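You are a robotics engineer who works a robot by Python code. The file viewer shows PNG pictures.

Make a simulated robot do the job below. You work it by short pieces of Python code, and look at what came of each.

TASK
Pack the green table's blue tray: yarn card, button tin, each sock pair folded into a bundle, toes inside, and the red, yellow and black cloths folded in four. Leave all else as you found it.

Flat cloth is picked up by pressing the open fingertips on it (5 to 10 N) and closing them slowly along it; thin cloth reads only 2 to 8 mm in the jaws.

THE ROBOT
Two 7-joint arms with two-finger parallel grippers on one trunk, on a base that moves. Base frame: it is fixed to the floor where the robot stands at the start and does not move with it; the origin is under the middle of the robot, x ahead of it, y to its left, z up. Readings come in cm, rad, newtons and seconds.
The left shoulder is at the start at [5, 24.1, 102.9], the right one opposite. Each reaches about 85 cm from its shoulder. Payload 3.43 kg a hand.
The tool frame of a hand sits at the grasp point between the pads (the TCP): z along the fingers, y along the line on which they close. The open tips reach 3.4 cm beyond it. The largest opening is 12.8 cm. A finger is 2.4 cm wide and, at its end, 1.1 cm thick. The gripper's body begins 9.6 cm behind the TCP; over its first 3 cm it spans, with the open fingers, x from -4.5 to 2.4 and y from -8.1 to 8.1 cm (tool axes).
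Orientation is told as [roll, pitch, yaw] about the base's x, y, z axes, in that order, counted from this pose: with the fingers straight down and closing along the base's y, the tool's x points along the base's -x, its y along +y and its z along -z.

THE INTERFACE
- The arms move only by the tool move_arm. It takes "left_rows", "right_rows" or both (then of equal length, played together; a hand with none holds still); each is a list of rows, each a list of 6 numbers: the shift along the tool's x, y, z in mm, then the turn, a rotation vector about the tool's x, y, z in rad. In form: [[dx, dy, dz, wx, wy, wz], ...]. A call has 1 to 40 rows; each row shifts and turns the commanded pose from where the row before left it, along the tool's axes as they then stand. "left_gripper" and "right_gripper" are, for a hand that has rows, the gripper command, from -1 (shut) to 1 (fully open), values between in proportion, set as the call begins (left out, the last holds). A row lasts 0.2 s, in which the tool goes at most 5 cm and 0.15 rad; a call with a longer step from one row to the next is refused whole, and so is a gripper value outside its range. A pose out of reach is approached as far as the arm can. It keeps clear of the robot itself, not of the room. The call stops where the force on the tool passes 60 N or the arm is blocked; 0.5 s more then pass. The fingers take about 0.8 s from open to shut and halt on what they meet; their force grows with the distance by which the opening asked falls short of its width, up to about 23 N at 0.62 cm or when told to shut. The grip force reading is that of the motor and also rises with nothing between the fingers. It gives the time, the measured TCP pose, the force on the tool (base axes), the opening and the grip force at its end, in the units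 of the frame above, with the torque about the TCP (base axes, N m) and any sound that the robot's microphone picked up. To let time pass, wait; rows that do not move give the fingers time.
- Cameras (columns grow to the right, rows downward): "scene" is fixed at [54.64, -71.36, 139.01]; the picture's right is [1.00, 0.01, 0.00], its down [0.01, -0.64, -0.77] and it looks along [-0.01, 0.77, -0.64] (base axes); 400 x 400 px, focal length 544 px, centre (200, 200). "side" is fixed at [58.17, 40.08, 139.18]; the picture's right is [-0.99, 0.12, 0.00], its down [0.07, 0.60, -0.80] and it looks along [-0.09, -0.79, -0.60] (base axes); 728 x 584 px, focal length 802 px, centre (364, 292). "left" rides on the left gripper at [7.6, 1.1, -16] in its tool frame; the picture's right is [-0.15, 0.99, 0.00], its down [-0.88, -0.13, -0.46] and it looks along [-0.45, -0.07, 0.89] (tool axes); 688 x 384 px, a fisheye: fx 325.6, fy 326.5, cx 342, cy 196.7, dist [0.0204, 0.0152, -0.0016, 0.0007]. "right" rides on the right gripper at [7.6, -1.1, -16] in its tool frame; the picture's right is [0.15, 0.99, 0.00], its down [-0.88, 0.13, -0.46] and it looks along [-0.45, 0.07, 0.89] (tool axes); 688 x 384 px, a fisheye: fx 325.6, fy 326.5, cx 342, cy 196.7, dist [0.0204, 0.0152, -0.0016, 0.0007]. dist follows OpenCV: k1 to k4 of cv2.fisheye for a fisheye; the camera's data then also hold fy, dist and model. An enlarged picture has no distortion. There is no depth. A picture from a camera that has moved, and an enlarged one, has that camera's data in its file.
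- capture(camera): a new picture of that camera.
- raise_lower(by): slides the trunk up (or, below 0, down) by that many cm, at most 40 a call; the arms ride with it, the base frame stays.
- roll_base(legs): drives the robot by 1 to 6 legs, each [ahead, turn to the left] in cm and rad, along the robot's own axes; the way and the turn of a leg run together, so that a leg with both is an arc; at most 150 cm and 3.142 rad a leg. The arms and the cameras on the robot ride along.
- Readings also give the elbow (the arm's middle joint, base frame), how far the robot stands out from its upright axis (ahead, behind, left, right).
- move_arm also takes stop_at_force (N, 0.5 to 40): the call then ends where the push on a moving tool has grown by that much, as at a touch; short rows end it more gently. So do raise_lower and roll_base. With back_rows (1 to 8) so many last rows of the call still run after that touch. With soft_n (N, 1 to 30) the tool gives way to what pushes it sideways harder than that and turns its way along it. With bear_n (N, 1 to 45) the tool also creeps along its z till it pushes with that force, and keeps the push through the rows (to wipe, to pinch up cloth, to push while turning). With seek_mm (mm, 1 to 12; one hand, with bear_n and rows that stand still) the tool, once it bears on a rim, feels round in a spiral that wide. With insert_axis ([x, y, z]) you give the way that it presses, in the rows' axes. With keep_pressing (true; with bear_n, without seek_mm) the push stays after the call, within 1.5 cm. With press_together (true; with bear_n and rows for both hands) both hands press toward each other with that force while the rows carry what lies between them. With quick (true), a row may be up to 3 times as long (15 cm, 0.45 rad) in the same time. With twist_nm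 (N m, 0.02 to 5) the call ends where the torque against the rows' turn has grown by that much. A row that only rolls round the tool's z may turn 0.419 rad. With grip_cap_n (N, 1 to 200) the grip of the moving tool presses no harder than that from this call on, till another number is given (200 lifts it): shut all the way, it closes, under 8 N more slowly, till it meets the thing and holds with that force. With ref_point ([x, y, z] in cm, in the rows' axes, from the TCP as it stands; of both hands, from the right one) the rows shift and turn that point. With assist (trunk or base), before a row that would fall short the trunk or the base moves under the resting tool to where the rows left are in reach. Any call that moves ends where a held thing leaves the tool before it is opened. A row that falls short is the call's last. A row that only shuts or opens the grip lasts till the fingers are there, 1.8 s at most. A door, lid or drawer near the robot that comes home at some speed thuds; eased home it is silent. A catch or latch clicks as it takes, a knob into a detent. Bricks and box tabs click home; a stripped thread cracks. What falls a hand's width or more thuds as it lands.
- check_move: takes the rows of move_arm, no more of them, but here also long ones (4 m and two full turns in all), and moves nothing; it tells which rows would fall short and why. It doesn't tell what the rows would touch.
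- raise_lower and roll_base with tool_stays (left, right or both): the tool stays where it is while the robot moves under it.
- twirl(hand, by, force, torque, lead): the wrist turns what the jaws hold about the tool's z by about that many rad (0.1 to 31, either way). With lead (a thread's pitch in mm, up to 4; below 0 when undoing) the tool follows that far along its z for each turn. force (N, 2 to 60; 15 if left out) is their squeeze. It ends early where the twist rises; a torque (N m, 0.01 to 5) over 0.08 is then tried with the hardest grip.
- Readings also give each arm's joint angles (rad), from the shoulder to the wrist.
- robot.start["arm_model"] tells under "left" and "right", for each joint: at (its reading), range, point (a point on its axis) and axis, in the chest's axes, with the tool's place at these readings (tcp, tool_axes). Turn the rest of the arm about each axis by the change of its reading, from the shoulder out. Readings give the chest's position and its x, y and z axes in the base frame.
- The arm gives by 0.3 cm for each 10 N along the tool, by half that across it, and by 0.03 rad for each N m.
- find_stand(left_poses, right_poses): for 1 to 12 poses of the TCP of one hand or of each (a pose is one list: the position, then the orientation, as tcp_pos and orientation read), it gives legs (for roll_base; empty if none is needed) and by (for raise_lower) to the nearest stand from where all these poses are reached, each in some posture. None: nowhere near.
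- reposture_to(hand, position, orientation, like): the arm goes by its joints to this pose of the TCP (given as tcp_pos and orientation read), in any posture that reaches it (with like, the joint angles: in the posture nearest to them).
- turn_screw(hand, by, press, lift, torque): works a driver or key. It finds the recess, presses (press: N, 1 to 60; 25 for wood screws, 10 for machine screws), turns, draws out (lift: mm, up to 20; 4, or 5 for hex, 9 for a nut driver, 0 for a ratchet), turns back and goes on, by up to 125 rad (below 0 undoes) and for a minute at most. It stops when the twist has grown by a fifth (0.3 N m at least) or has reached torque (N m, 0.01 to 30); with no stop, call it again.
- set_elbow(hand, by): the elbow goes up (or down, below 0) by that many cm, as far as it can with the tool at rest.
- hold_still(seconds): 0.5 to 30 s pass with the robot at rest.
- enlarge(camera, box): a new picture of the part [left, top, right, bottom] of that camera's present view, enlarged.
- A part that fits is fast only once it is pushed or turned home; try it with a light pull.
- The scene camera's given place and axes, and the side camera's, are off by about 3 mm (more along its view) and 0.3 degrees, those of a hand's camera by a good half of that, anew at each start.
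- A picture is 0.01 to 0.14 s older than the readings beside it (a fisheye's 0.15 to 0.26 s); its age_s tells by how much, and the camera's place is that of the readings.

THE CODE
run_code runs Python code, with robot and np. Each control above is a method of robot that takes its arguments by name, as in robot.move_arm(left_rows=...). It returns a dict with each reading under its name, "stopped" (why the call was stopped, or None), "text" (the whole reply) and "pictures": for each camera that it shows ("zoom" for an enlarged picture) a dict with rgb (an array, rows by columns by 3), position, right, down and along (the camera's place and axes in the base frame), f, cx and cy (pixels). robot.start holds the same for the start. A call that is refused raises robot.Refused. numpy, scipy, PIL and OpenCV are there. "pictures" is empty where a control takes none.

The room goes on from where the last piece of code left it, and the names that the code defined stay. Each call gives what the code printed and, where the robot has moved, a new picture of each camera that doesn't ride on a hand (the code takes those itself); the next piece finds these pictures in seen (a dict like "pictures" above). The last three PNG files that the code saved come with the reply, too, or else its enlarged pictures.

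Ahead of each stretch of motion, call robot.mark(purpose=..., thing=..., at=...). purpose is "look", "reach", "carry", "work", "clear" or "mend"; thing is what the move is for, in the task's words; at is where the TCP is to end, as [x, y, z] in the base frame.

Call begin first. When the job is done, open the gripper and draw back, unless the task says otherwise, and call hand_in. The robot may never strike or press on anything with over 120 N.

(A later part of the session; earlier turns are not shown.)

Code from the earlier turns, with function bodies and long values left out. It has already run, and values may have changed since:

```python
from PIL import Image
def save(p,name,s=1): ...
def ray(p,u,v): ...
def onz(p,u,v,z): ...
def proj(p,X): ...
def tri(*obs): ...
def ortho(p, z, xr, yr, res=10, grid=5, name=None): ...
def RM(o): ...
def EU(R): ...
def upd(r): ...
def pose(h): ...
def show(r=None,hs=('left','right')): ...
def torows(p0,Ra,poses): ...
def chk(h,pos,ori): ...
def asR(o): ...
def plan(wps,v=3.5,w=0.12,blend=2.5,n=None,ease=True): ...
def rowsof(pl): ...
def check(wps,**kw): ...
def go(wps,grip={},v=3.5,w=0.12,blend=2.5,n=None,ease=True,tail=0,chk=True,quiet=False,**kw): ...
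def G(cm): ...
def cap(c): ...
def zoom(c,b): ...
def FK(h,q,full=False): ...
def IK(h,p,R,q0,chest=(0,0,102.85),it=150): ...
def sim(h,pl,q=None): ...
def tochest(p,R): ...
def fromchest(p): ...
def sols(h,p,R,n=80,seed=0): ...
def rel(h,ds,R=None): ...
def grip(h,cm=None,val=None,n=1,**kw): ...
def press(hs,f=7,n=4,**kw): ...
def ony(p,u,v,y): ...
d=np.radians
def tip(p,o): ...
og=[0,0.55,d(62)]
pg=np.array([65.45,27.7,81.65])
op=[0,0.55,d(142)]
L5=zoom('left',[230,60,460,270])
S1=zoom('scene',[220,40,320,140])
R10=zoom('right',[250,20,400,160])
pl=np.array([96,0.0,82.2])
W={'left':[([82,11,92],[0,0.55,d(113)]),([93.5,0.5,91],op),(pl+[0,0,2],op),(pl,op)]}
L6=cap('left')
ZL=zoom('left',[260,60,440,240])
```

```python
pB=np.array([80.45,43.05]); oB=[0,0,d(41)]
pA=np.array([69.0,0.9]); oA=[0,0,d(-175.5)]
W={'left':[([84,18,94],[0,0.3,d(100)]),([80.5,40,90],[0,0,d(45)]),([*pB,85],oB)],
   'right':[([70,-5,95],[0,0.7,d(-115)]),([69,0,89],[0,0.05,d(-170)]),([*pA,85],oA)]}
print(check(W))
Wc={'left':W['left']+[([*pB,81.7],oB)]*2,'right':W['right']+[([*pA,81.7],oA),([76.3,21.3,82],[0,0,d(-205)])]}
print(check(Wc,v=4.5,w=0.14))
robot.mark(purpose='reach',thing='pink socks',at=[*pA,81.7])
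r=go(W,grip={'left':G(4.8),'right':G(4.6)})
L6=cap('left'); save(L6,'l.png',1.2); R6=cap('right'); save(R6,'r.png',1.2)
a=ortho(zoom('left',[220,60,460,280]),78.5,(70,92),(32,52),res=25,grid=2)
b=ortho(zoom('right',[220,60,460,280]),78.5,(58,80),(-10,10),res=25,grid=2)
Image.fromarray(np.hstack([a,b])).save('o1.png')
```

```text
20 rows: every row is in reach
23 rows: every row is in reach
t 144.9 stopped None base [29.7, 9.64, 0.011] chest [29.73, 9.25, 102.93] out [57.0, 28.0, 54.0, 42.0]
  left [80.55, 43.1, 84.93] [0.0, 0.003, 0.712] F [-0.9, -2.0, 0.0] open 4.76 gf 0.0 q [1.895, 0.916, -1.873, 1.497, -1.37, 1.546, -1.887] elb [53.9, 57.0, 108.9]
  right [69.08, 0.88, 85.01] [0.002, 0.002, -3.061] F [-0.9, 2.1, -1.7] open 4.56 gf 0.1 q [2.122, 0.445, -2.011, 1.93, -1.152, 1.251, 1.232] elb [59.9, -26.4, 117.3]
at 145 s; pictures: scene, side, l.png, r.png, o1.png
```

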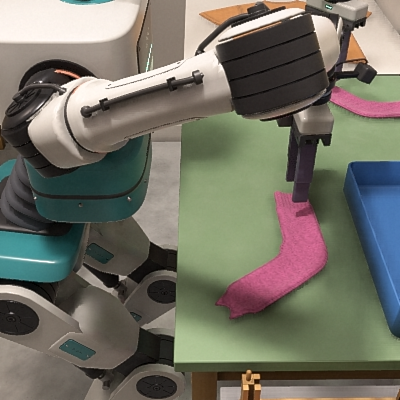

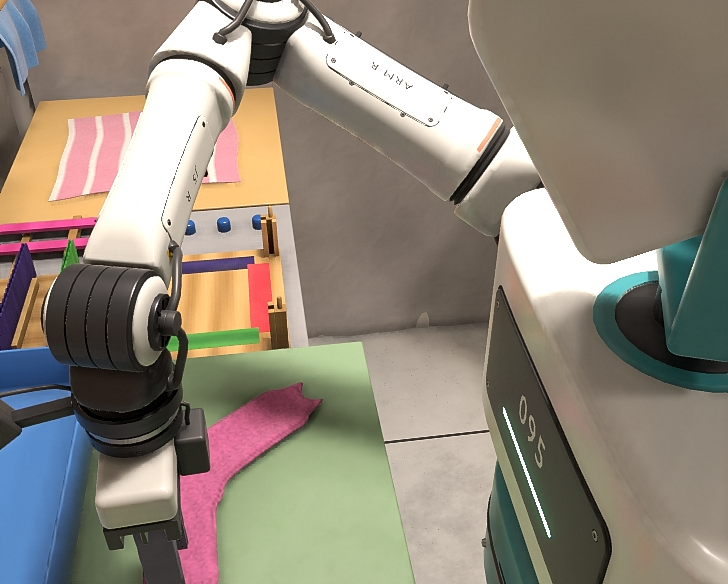

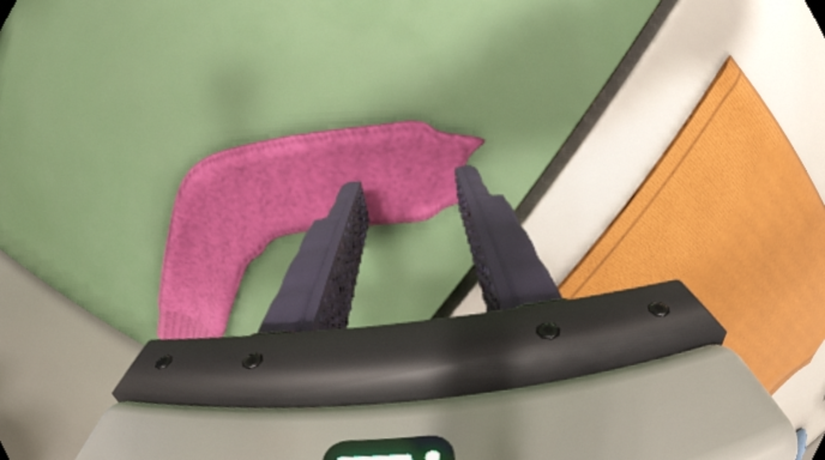

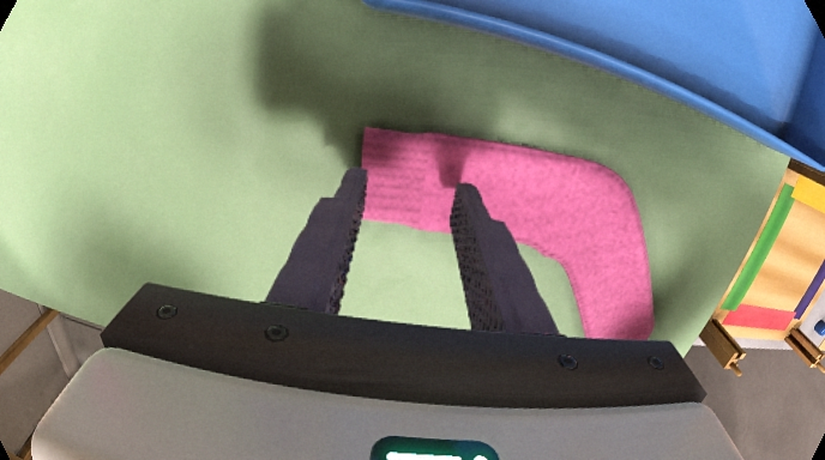

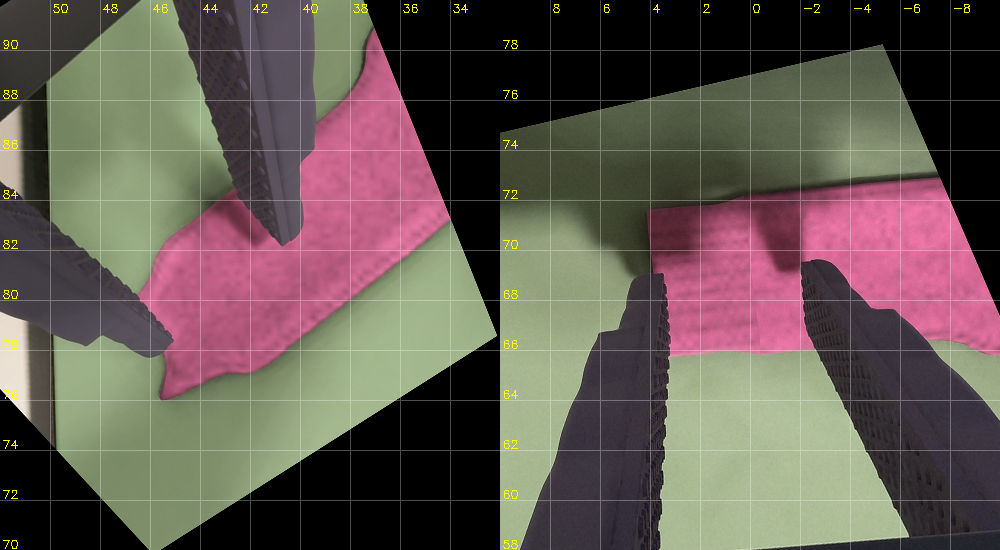

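```python
pA=np.array([69.05,0.7]); pB=np.array([80.4,42.95])
r=go({'left':[([*pB,82.0],oB)],'right':[([*pA,82.0],oA)]},v=1.2)
r=press(['left','right'],8,6,keep_pressing=True)
r=press(['left','right'],8,2,left_gripper=-1,right_gripper=-1,grip_cap_n=7)
a=zoom('left',[260,80,460,240])['rgb'];b=zoom('right',[240,80,440,240])['rgb']; Image.fromarray(np.hstack([a,b]).astype(np.uint8)).save('o1.png')
```

```text
t 146.2 stopped None base [29.7, 9.64, 0.011] chest [29.74, 9.26, 102.88] out [57.0, 28.0, 54.0, 42.0]
  left [80.5, 42.99, 82.05] [0.0, 0.003, 0.714] F [-1.1, 0.7, 1.1] open 4.76 gf 0.0 q [1.871, 0.916, -1.922, 1.515, -1.381, 1.473, -1.878] elb [54.1, 57.0, 108.2]
  right [69.03, 0.71, 82.0] [0.002, 0.002, -3.07] F [-0.4, 2.1, -0.8] open 4.56 gf 0.0 q [2.087, 0.433, -2.065, 1.95, -1.206, 1.183, 1.262] elb [60.6, -26.0, 116.3]
t 147.6 stopped None base [29.7, 9.64, 0.011] chest [29.66, 9.24, 102.88] out [57.0, 28.0, 54.0, 42.0]
  left [80.42, 42.96, 81.6] [-0.004, 0.002, 0.714] F [-0.2, 1.0, 9.2] open 4.76 gf 0.2 q [1.861, 0.92, -1.922, 1.52, -1.388, 1.461, -1.874] elb [54.0, 57.1, 108.0]
  right [69.03, 0.72, 81.64] [0.0, 0.005, -3.068] F [-1.9, 1.4, 5.5] open 4.56 gf 0.1 q [2.079, 0.433, -2.068, 1.951, -1.218, 1.175, 1.265] elb [60.7, -26.0, 116.1]
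t 152.1 stopped None base [29.7, 9.64, 0.011] chest [29.64, 9.24, 102.88] out [57.0, 28.0, 54.0, 42.0]
  left [80.46, 42.89, 81.6] [-0.005, -0.005, 0.716] F [-1.4, -0.9, 9.1] open 0.41 gf 7.6 q [1.857, 0.92, -1.916, 1.525, -1.395, 1.459, -1.868] elb [54.0, 57.1, 108.0]
  right [69.06, 0.78, 81.63] [-0.002, 0.007, -3.065] F [0.3, 1.2, 10.2] open 0.48 gf 7.8 q [2.077, 0.433, -2.066, 1.95, -1.222, 1.175, 1.262] elb [60.7, -26.0, 116.0]
at 152 s; pictures: scene, side, o1.png
```

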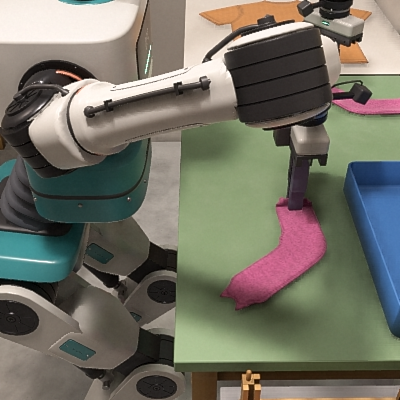

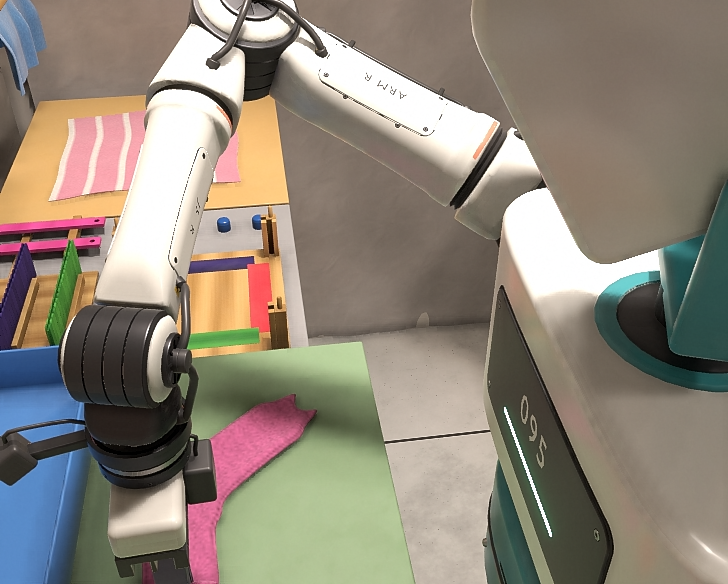

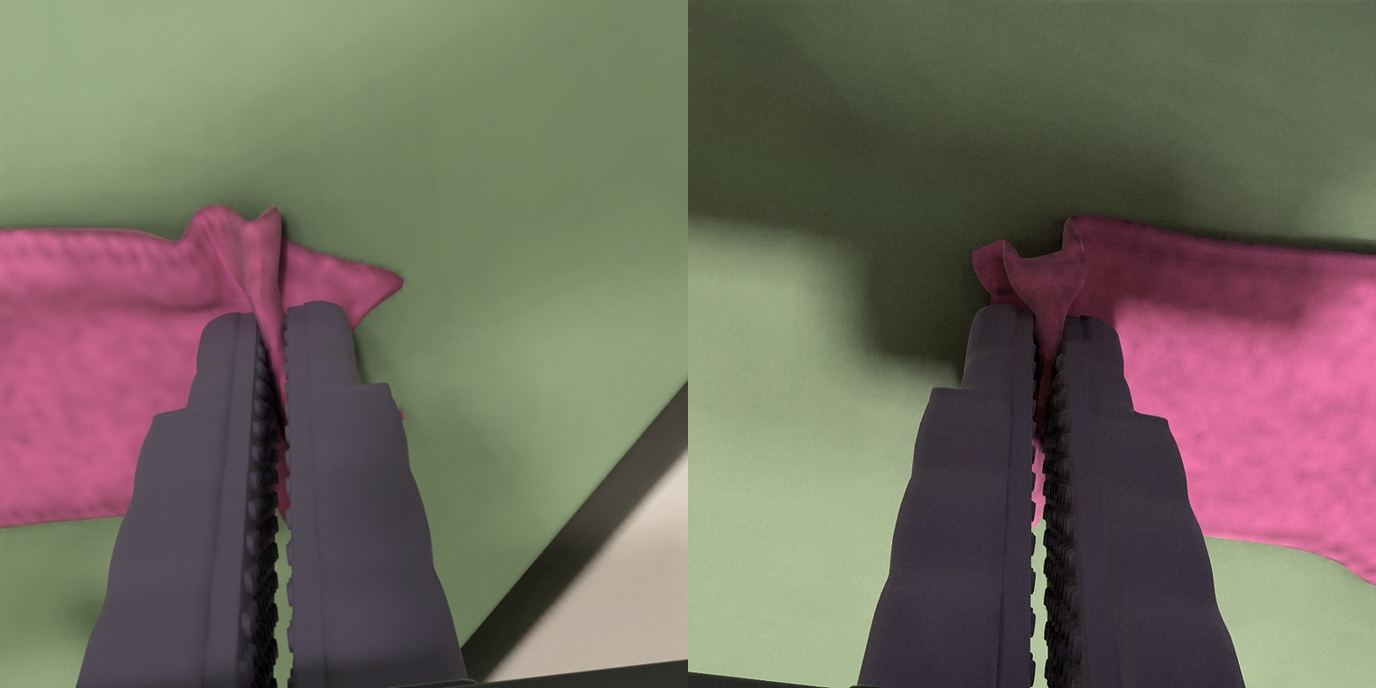

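```python
W={'right':[([68.9,2,82.3],oA),([68.3,9,82.3],[0,0,d(-180)]),([70.5,15.5,82.3],[0,0,d(-198)]),([76.3,21.3,82.3],[0,0,d(-208)])],
   'left':[([80.3,43.1,82.8],oB),([78.8,44.5,84.5],[0,0,d(48)]),([76.5,45,86],[0,0,d(60)]),([73.5,44.5,87],[0,0,d(72)])]}
print(check(W,v=2,w=0.08))
robot.mark(purpose='carry',thing='pink socks',at=[76.3,21.3,82.3])
r=go(W,v=2,w=0.08,blend=2,grip={'left':-1,'right':-1},grip_cap_n=15)
L6=cap('left'); save(L6,'l.png',1.5); R6=cap('right'); save(R6,'r.png',1.5)
```

```text
15 rows: every row is in reach
t 155.6 stopped None base [29.7, 9.64, 0.011] chest [29.74, 9.26, 102.88] out [56.0, 28.0, 58.0, 30.0]
  right [76.24, 21.23, 81.75] [0.005, -0.003, 2.656] F [0.6, 1.6, -1.3] open 0.44 gf 12.9 q [1.894, -0.257, -1.991, 1.03, -1.025, 1.337, 1.644] elb [63.1, -5.0, 111.5]
  left [73.58, 44.51, 86.61] [0.009, 0.004, 1.255] F [0.3, -0.5, 1.2] open 0.37 gf 13.4 q [2.004, 1.121, -1.885, 1.785, -1.37, 1.614, -1.255] elb [48.4, 60.6, 108.7]
at 156 s; pictures: scene, side, l.png, r.png
```

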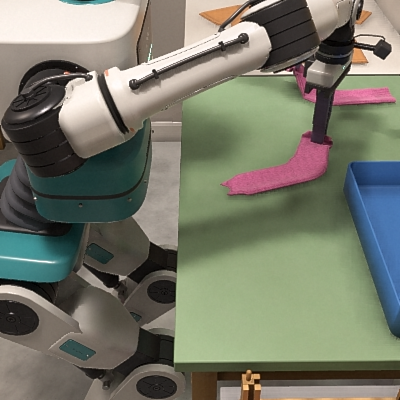

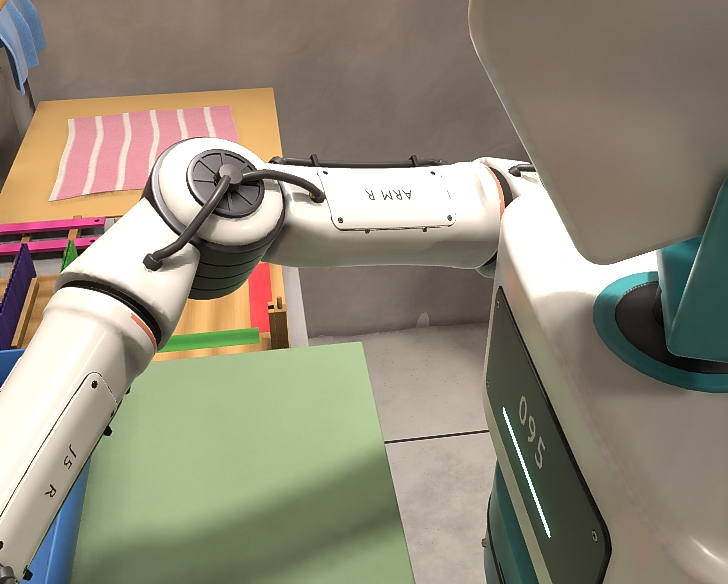

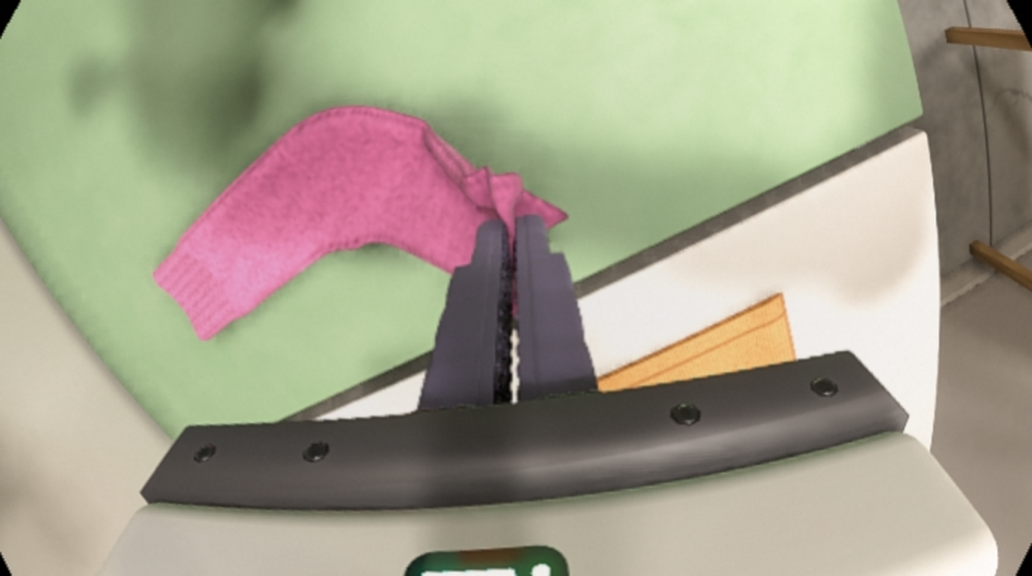

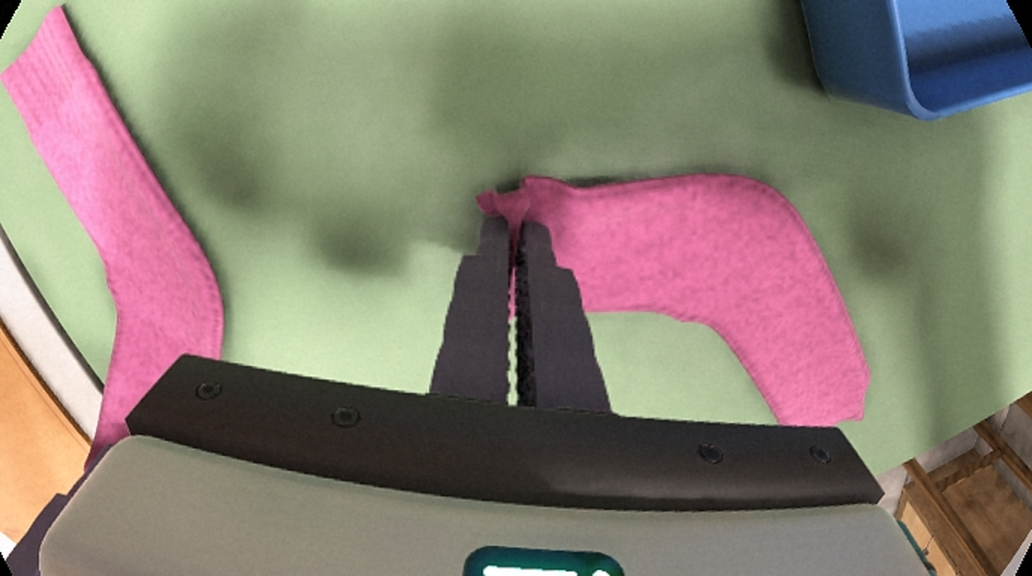

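```python
ua=np.array([np.cos(d(62)),np.sin(d(62)),0])
robot.mark(purpose='clear',thing='pink sock',at=[70,-14,98])
r=upd(robot.move_arm(right_rows=rel('right',[[0,0,0],ua*1.1,ua*1.1,[0,0,0.5],[0,0,2]]),right_gripper=G(5.0),grip_cap_n=200)); show(r,['right'])
W={'right':[([75,17,92],[0,0.1,d(-195)]),([70,-16,98],[0,1.05,d(-92)])]}
print(check(W))
r=go(W,grip={'right':1})
R9=cap('right'); save(R9,'r.png',1.5)
ZR=zoom('right',[200,0,520,290]); ortho(ZR,78.5,(48,102),(-4,50),res=17,grid=2,name='o1.png')
ortho(zoom('scene',[190,60,400,230]),78.5,(48,102),(-4,50),res=17,grid=2,name='o2.png')
```

```text
t 157.9 stopped None base [29.7, 9.64, 0.011] chest [29.75, 9.26, 102.77] out [57.0, 28.0, 58.0, 30.0]
  right [77.37, 23.15, 84.28] [0.005, -0.005, 2.651] F [-0.7, 2.6, -1.1] open 5.03 gf 0.1 q [1.74, -0.307, -1.665, 0.841, -1.349, 1.574, 1.639] elb [63.4, -3.4, 107.5]
22 rows: every row is in reach
t 162.6 stopped None base [29.7, 9.64, 0.011] chest [29.74, 9.25, 102.78] out [51.0, 28.0, 58.0, 60.0]
  right [69.93, -16.06, 98.06] [-0.003, 1.054, -1.611] F [-0.7, 1.8, 1.3] open 12.78 gf 0.1 q [1.388, 1.429, -1.147, 1.794, -0.583, 1.354, -1.15] elb [41.3, -45.2, 102.5]
at 163 s; pictures: scene, side, r.png, o1.png, o2.png
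```

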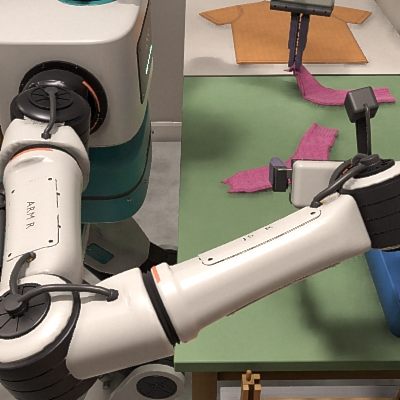

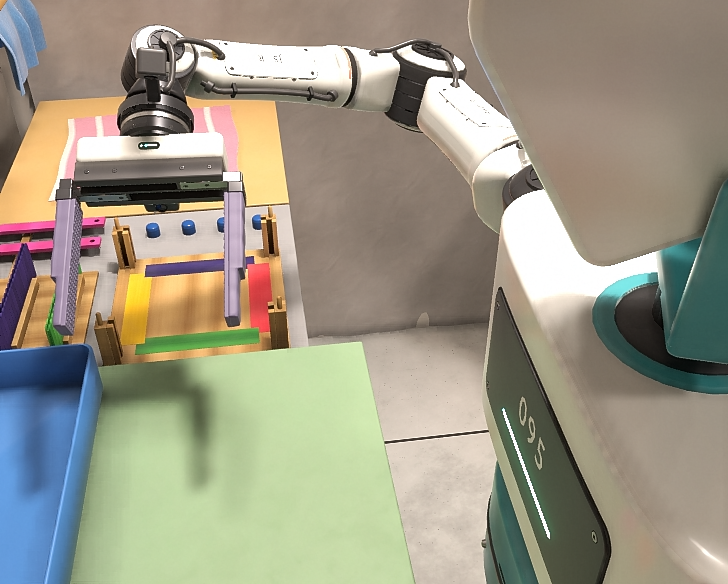

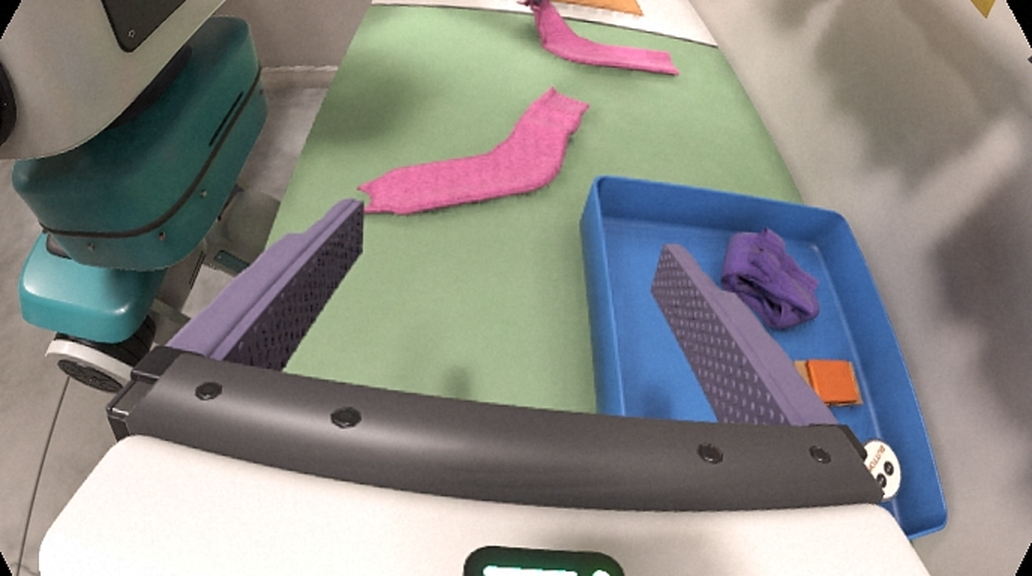

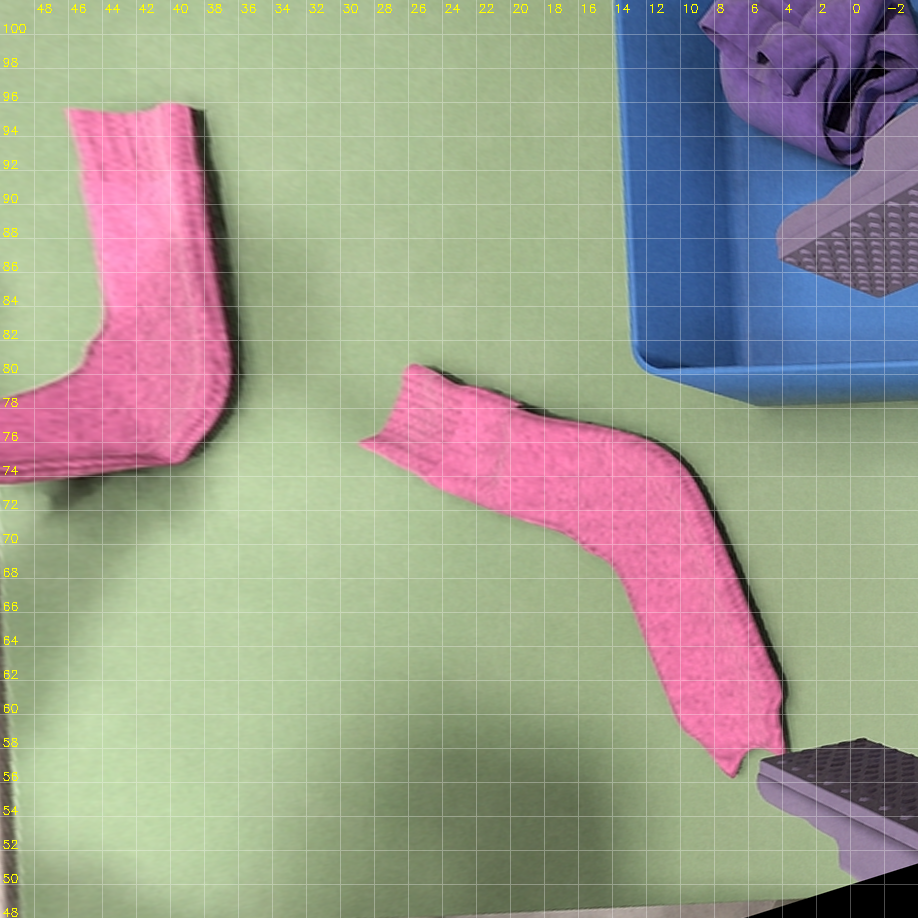

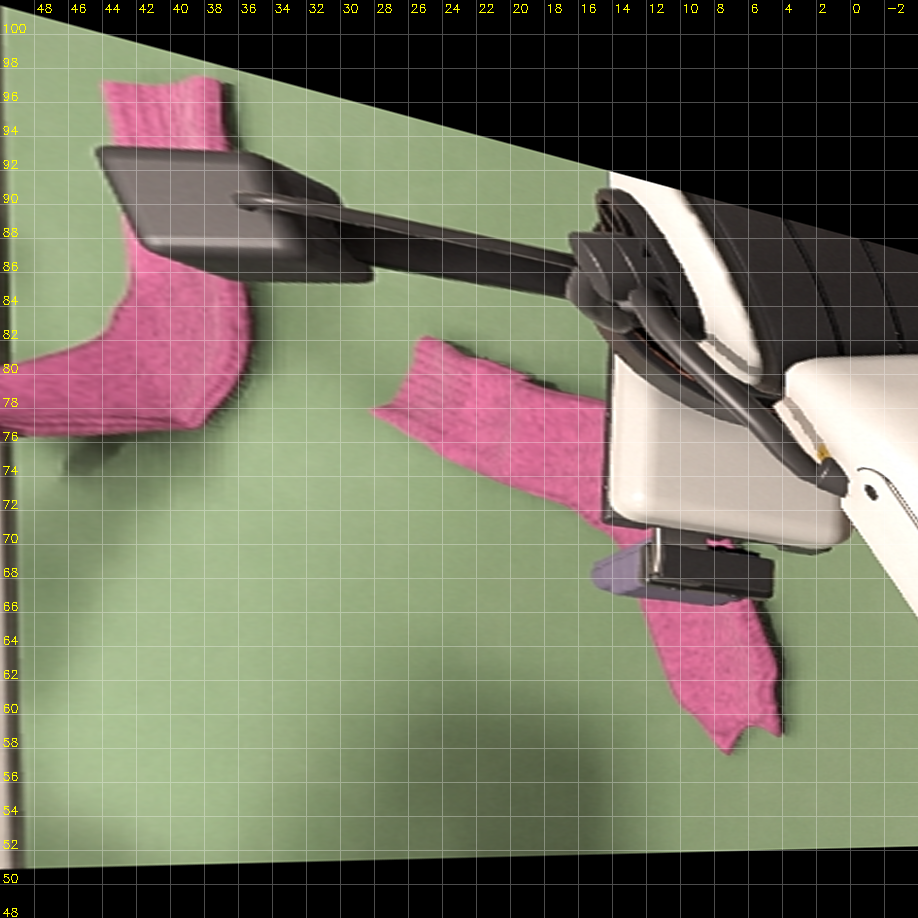

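```python
robot.mark(purpose='carry',thing='pink sock',at=[63.2,7.7,82.2])
W={'left':[([72,41,92],[0,0,d(88)]),([70,32,94.5],[0,0,d(108)]),([69,22.5,94],[0,0,d(122)])]}
print(check(W,v=1.7,w=0.08))
r=go(W,v=1.7,w=0.08,blend=2)
R10=zoom('right',[270,0,450,160]); save(R10,'r.png',1.2)
S1=zoom('scene',[230,40,390,200]); save(S1,'s.png',2)
L6=cap('left'); save(L6,'l.png',1.5)
```

```text
18 rows: every row is in reach
t 166.4 stopped None base [29.7, 9.64, 0.011] chest [29.74, 9.25, 102.86] out [48.0, 28.0, 47.0, 60.0]
  left [68.97, 22.5, 93.97] [0.0, -0.002, 2.128] F [-0.7, 0.0, 0.3] open 0.37 gf 13.4 q [2.185, 0.611, -1.822, 1.888, -1.065, 1.536, 0.183] elb [56.4, 49.8, 117.7]
at 167 s; pictures: scene, side, r.png, s.png, l.png
```

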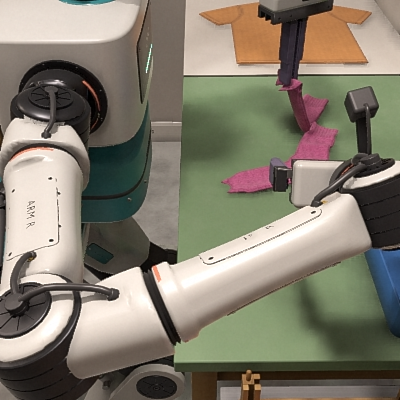

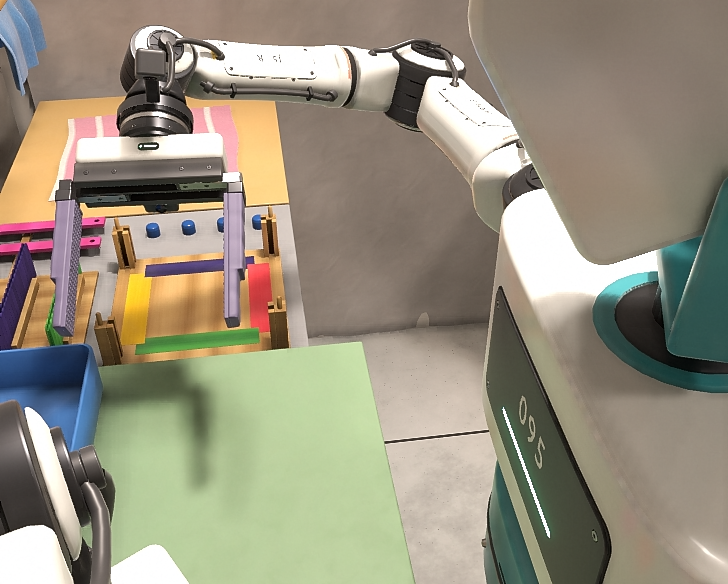

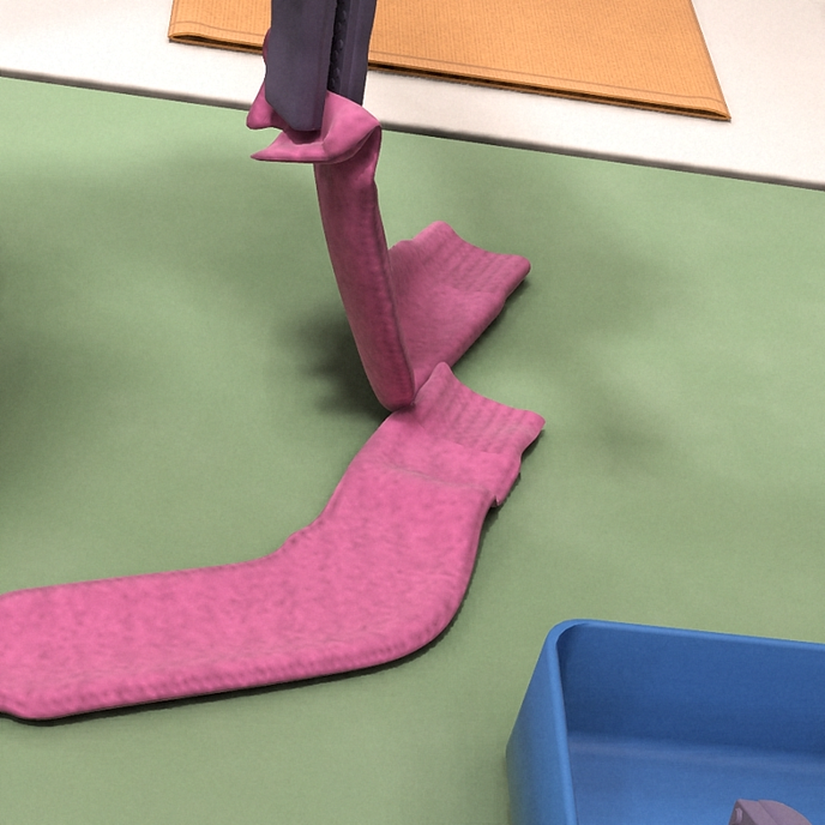

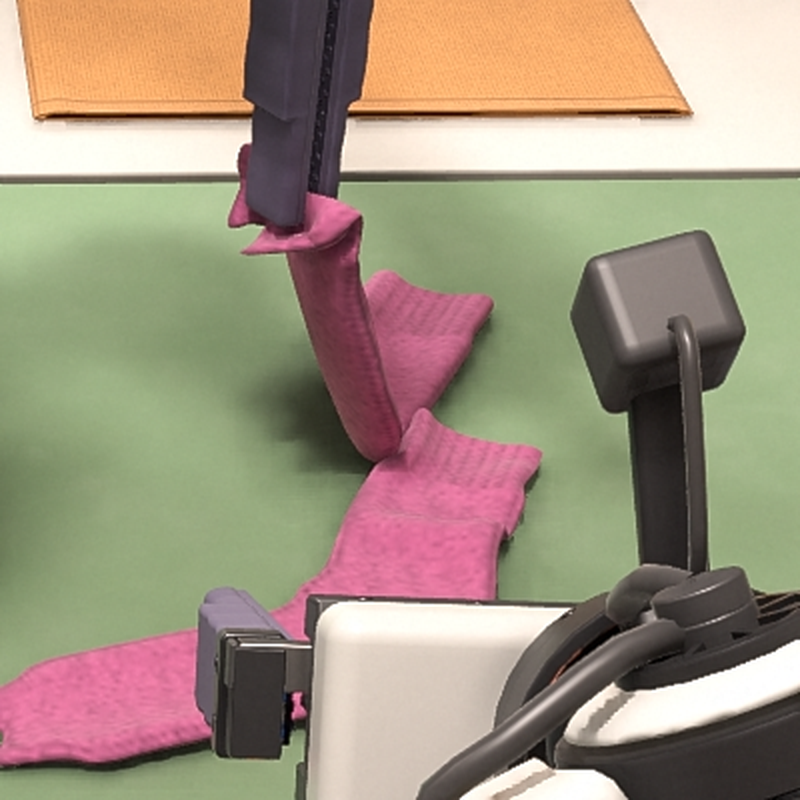

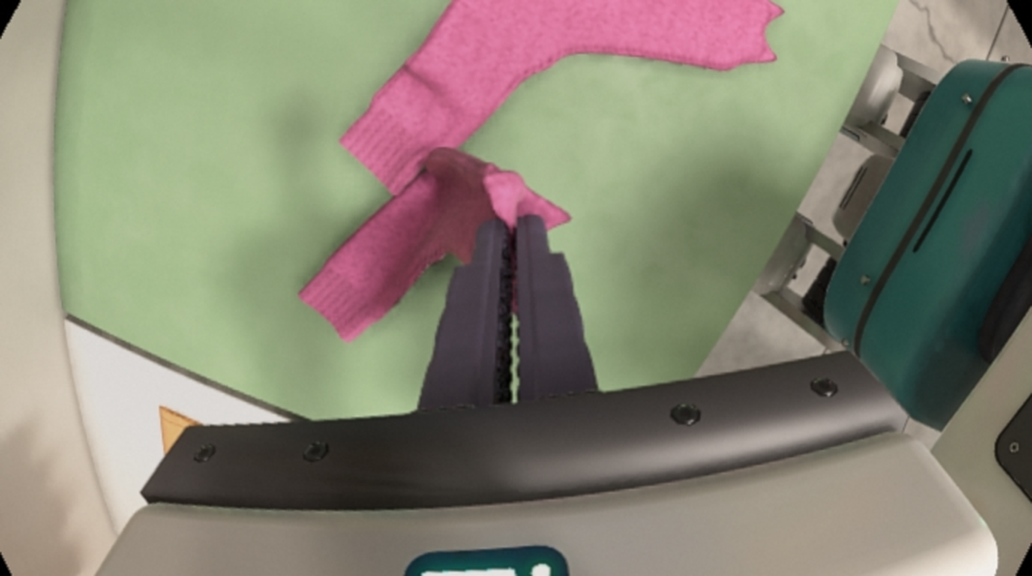

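```python
W={'left':[([71.5,21.5,97.5],[0,0,d(124)]),([74.5,16,98],[0,0,d(126)])]}
r=go(W,v=1.4,w=0.08,blend=1.5)
R10=zoom('right',[280,10,450,170]); save(R10,'r.png',1.2)
L6=cap('left'); save(L6,'l.png',1.5)
ZL=zoom('left',[160,60,420,280]); ortho(ZL,78.7,(64,92),(8,40),res=25,grid=2,name='o1.png')
```

```text
t 168.8 stopped None base [29.7, 9.64, 0.011] chest [29.74, 9.25, 102.78] out [52.0, 28.0, 39.0, 60.0]
  left [74.53, 15.99, 97.96] [-0.002, 0.005, 2.199] F [-1.2, -0.3, 0.7] open 0.37 gf 13.0 q [2.178, 0.337, -1.799, 1.503, -1.007, 1.599, 0.157] elb [59.3, 42.0, 119.5]
at 169 s; pictures: scene, side, r.png, l.png, o1.png
```

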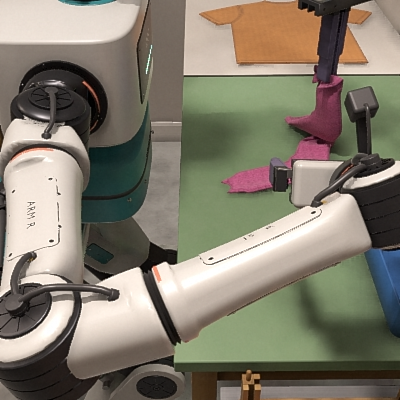

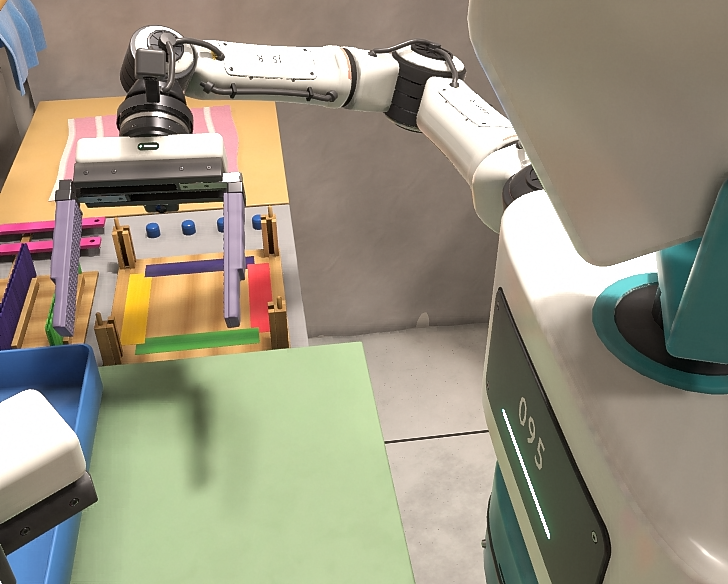

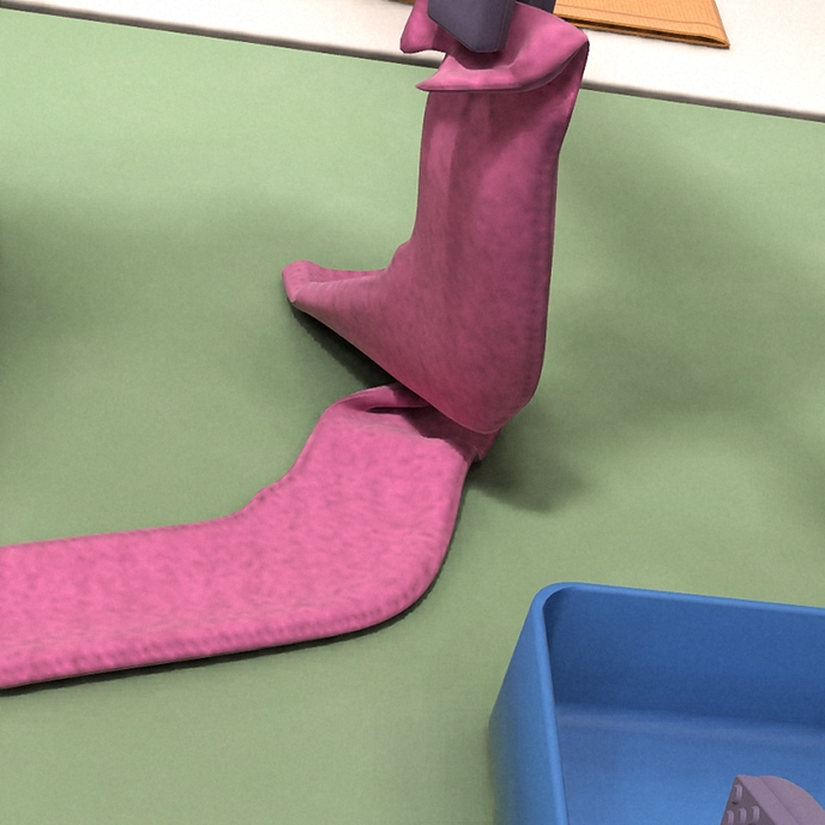

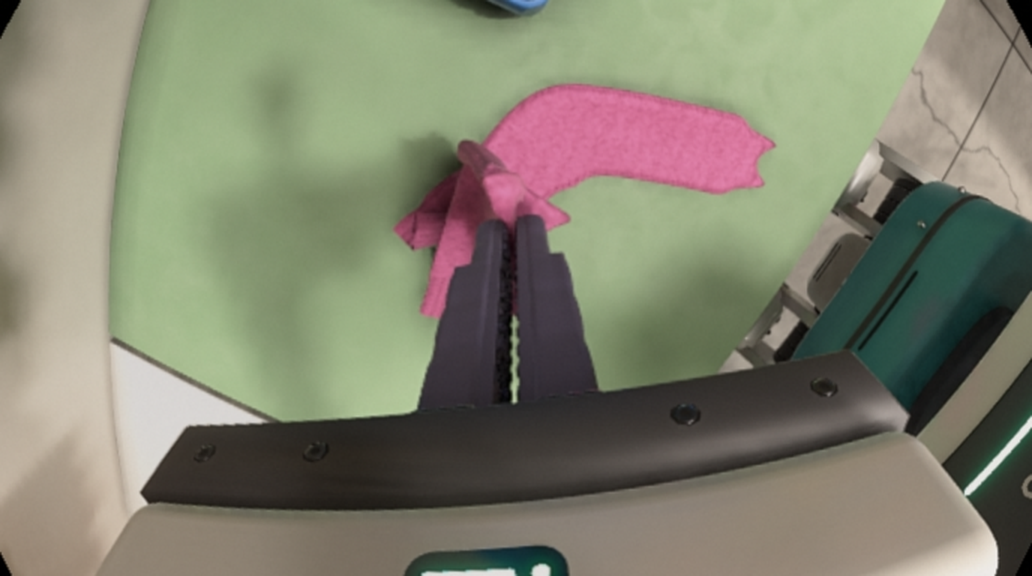

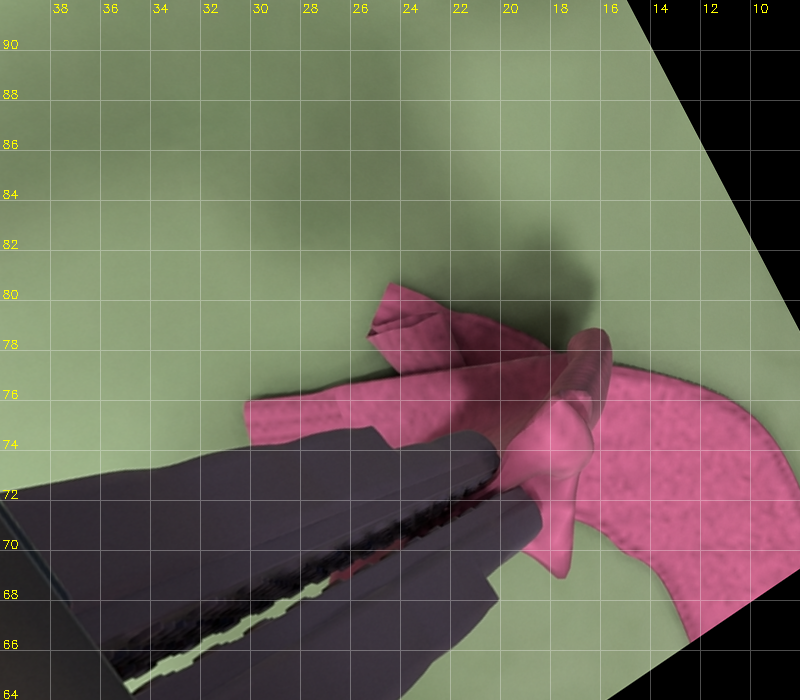

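```python
robot.mark(purpose='mend',thing='pink sock',at=[83,27,107])
W={'left':[([74.5,19,104],[0,0,d(124)]),([77,23,108],[0,0,d(118)]),([83,27.5,107.5],[0,0,d(110)])]}
print(check(W,v=1.6,w=0.08))
r=go(W,v=1.6,w=0.08,blend=1.5,tail=2)
R10=zoom('right',[290,0,480,150]); save(R10,'r.png',1.2)
S1=zoom('scene',[260,0,400,170]); save(S1,'s.png',2)
L6=cap('left'); save(L6,'l.png',1.5)
```

```text
15 rows: every row is in reach
t 172.8 stopped None base [29.7, 9.64, 0.011] chest [29.74, 9.26, 102.9] out [60.0, 28.0, 39.0, 60.0]
  left [82.97, 27.52, 107.53] [-0.004, -0.002, 1.927] F [-1.5, -1.6, 1.1] open 0.37 gf 13.0 q [2.217, 0.332, -1.834, 0.932, -1.058, 1.899, -0.616] elb [58.7, 41.8, 120.5]
at 175 s; pictures: scene, side, r.png, s.png, l.png
```

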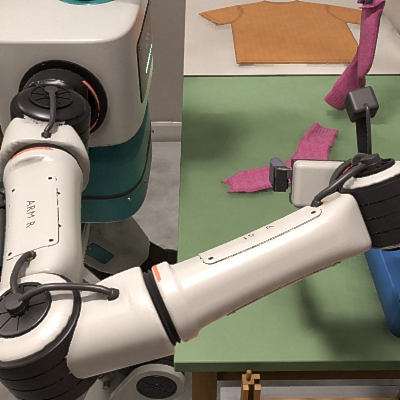

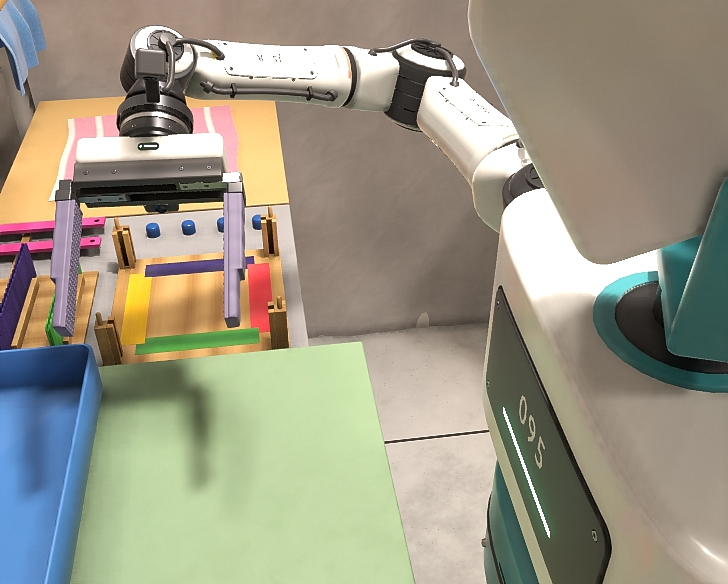

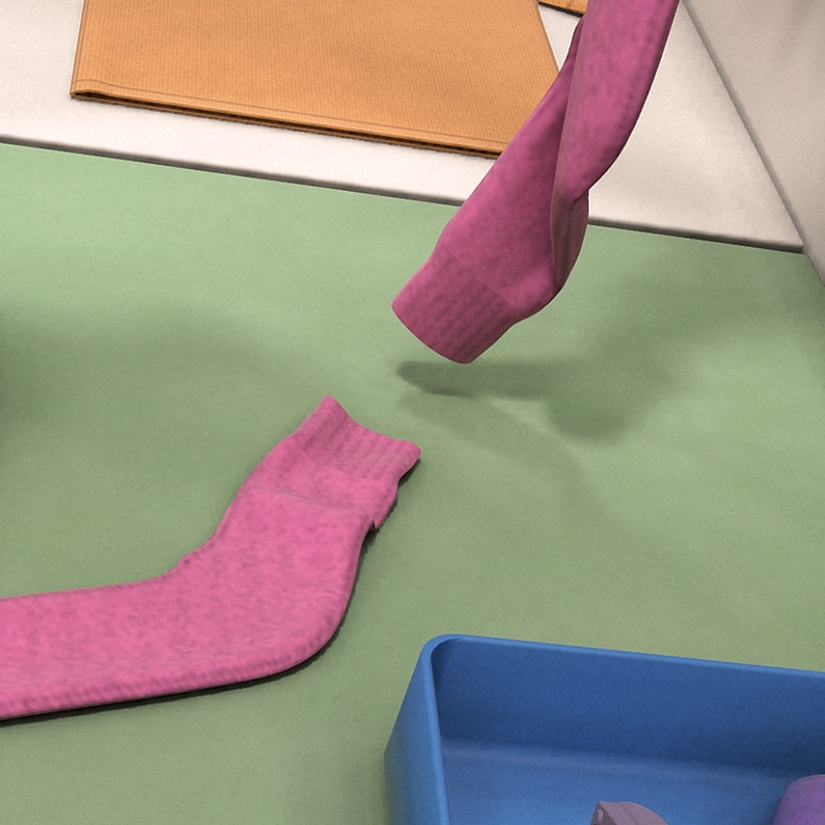

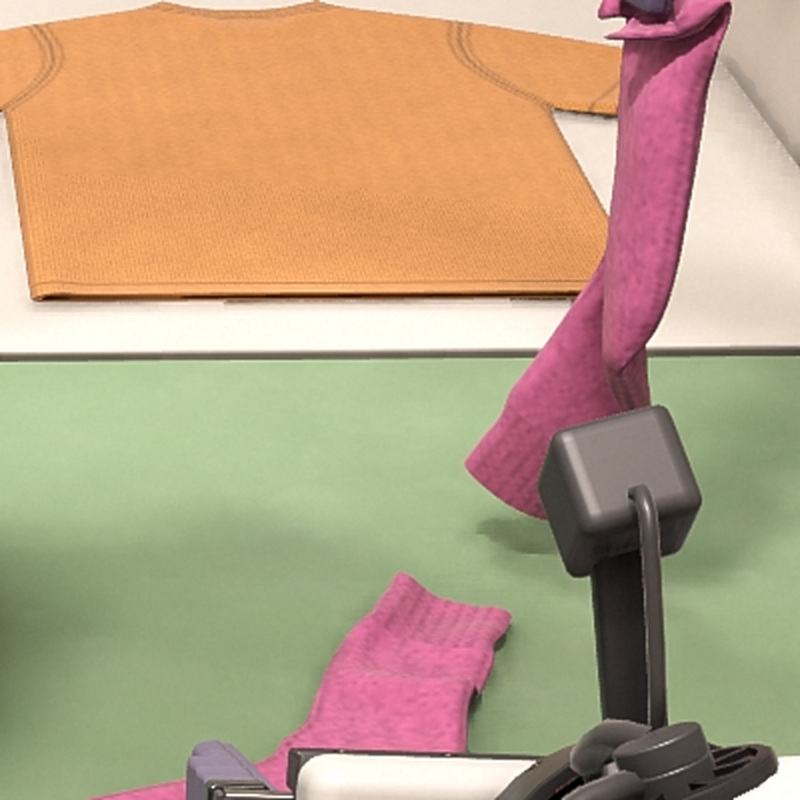

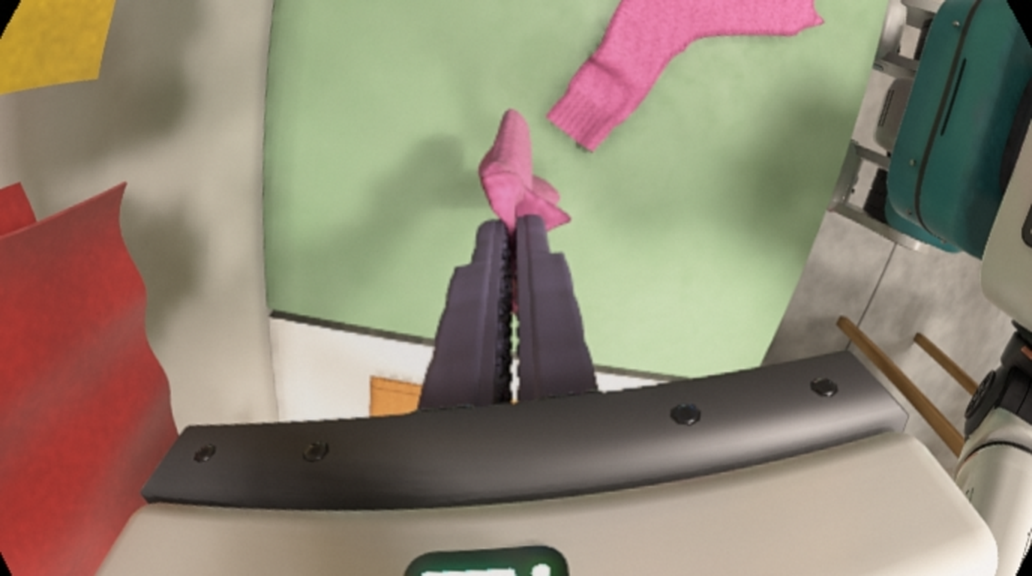

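```python
C0=np.array([78.6,26.2]); au=np.array([-0.358,-0.934]); bu=np.array([-0.934,0.358])
def AB(a,b,z,y): return ([*(C0+a*au+b*bu),z],[0,0,d(y)])
robot.mark(purpose='carry',thing='pink sock',at=[63.2,7.7,82.2])
r=go({'left':[AB(1.0,-1.4,106.8,62)]},v=1.2,w=0.09,tail=1)
R10=zoom('right',[290,0,480,150]); save(R10,'r0.png',1.0)
r=go({'left':[AB(1.8,-0.9,104.4,62),AB(7.3,-0.3,101.3,68),AB(12.3,0.7,96.8,88)]},v=1.3,w=0.09,blend=1.0)
R10=zoom('right',[280,0,460,170]); save(R10,'r.png',1.2)
L6=cap('left'); save(L6,'l.png',1.5)
```

```text
t 177.8 stopped None base [29.7, 9.64, 0.011] chest [29.74, 9.25, 102.83] out [57.0, 28.0, 40.0, 60.0]
  left [79.54, 24.74, 106.9] [0.01, 0.002, 1.079] F [1.0, -0.7, 1.1] open 0.37 gf 12.3 q [2.232, 0.374, -1.782, 1.127, -1.023, 1.878, -1.299] elb [58.1, 43.1, 120.7]
t 182.3 stopped None base [29.7, 9.64, 0.011] chest [29.74, 9.25, 102.85] out [50.0, 28.0, 38.0, 60.0]
  left [73.6, 14.94, 96.73] [-0.007, 0.003, 1.534] F [-1.3, 0.5, 2.1] open 0.37 gf 13.2 q [2.203, 0.318, -1.848, 1.55, -0.979, 1.532, -0.478] elb [59.1, 41.5, 120.2]
at 183 s; pictures: scene, side, r0.png, r.png, l.png
```

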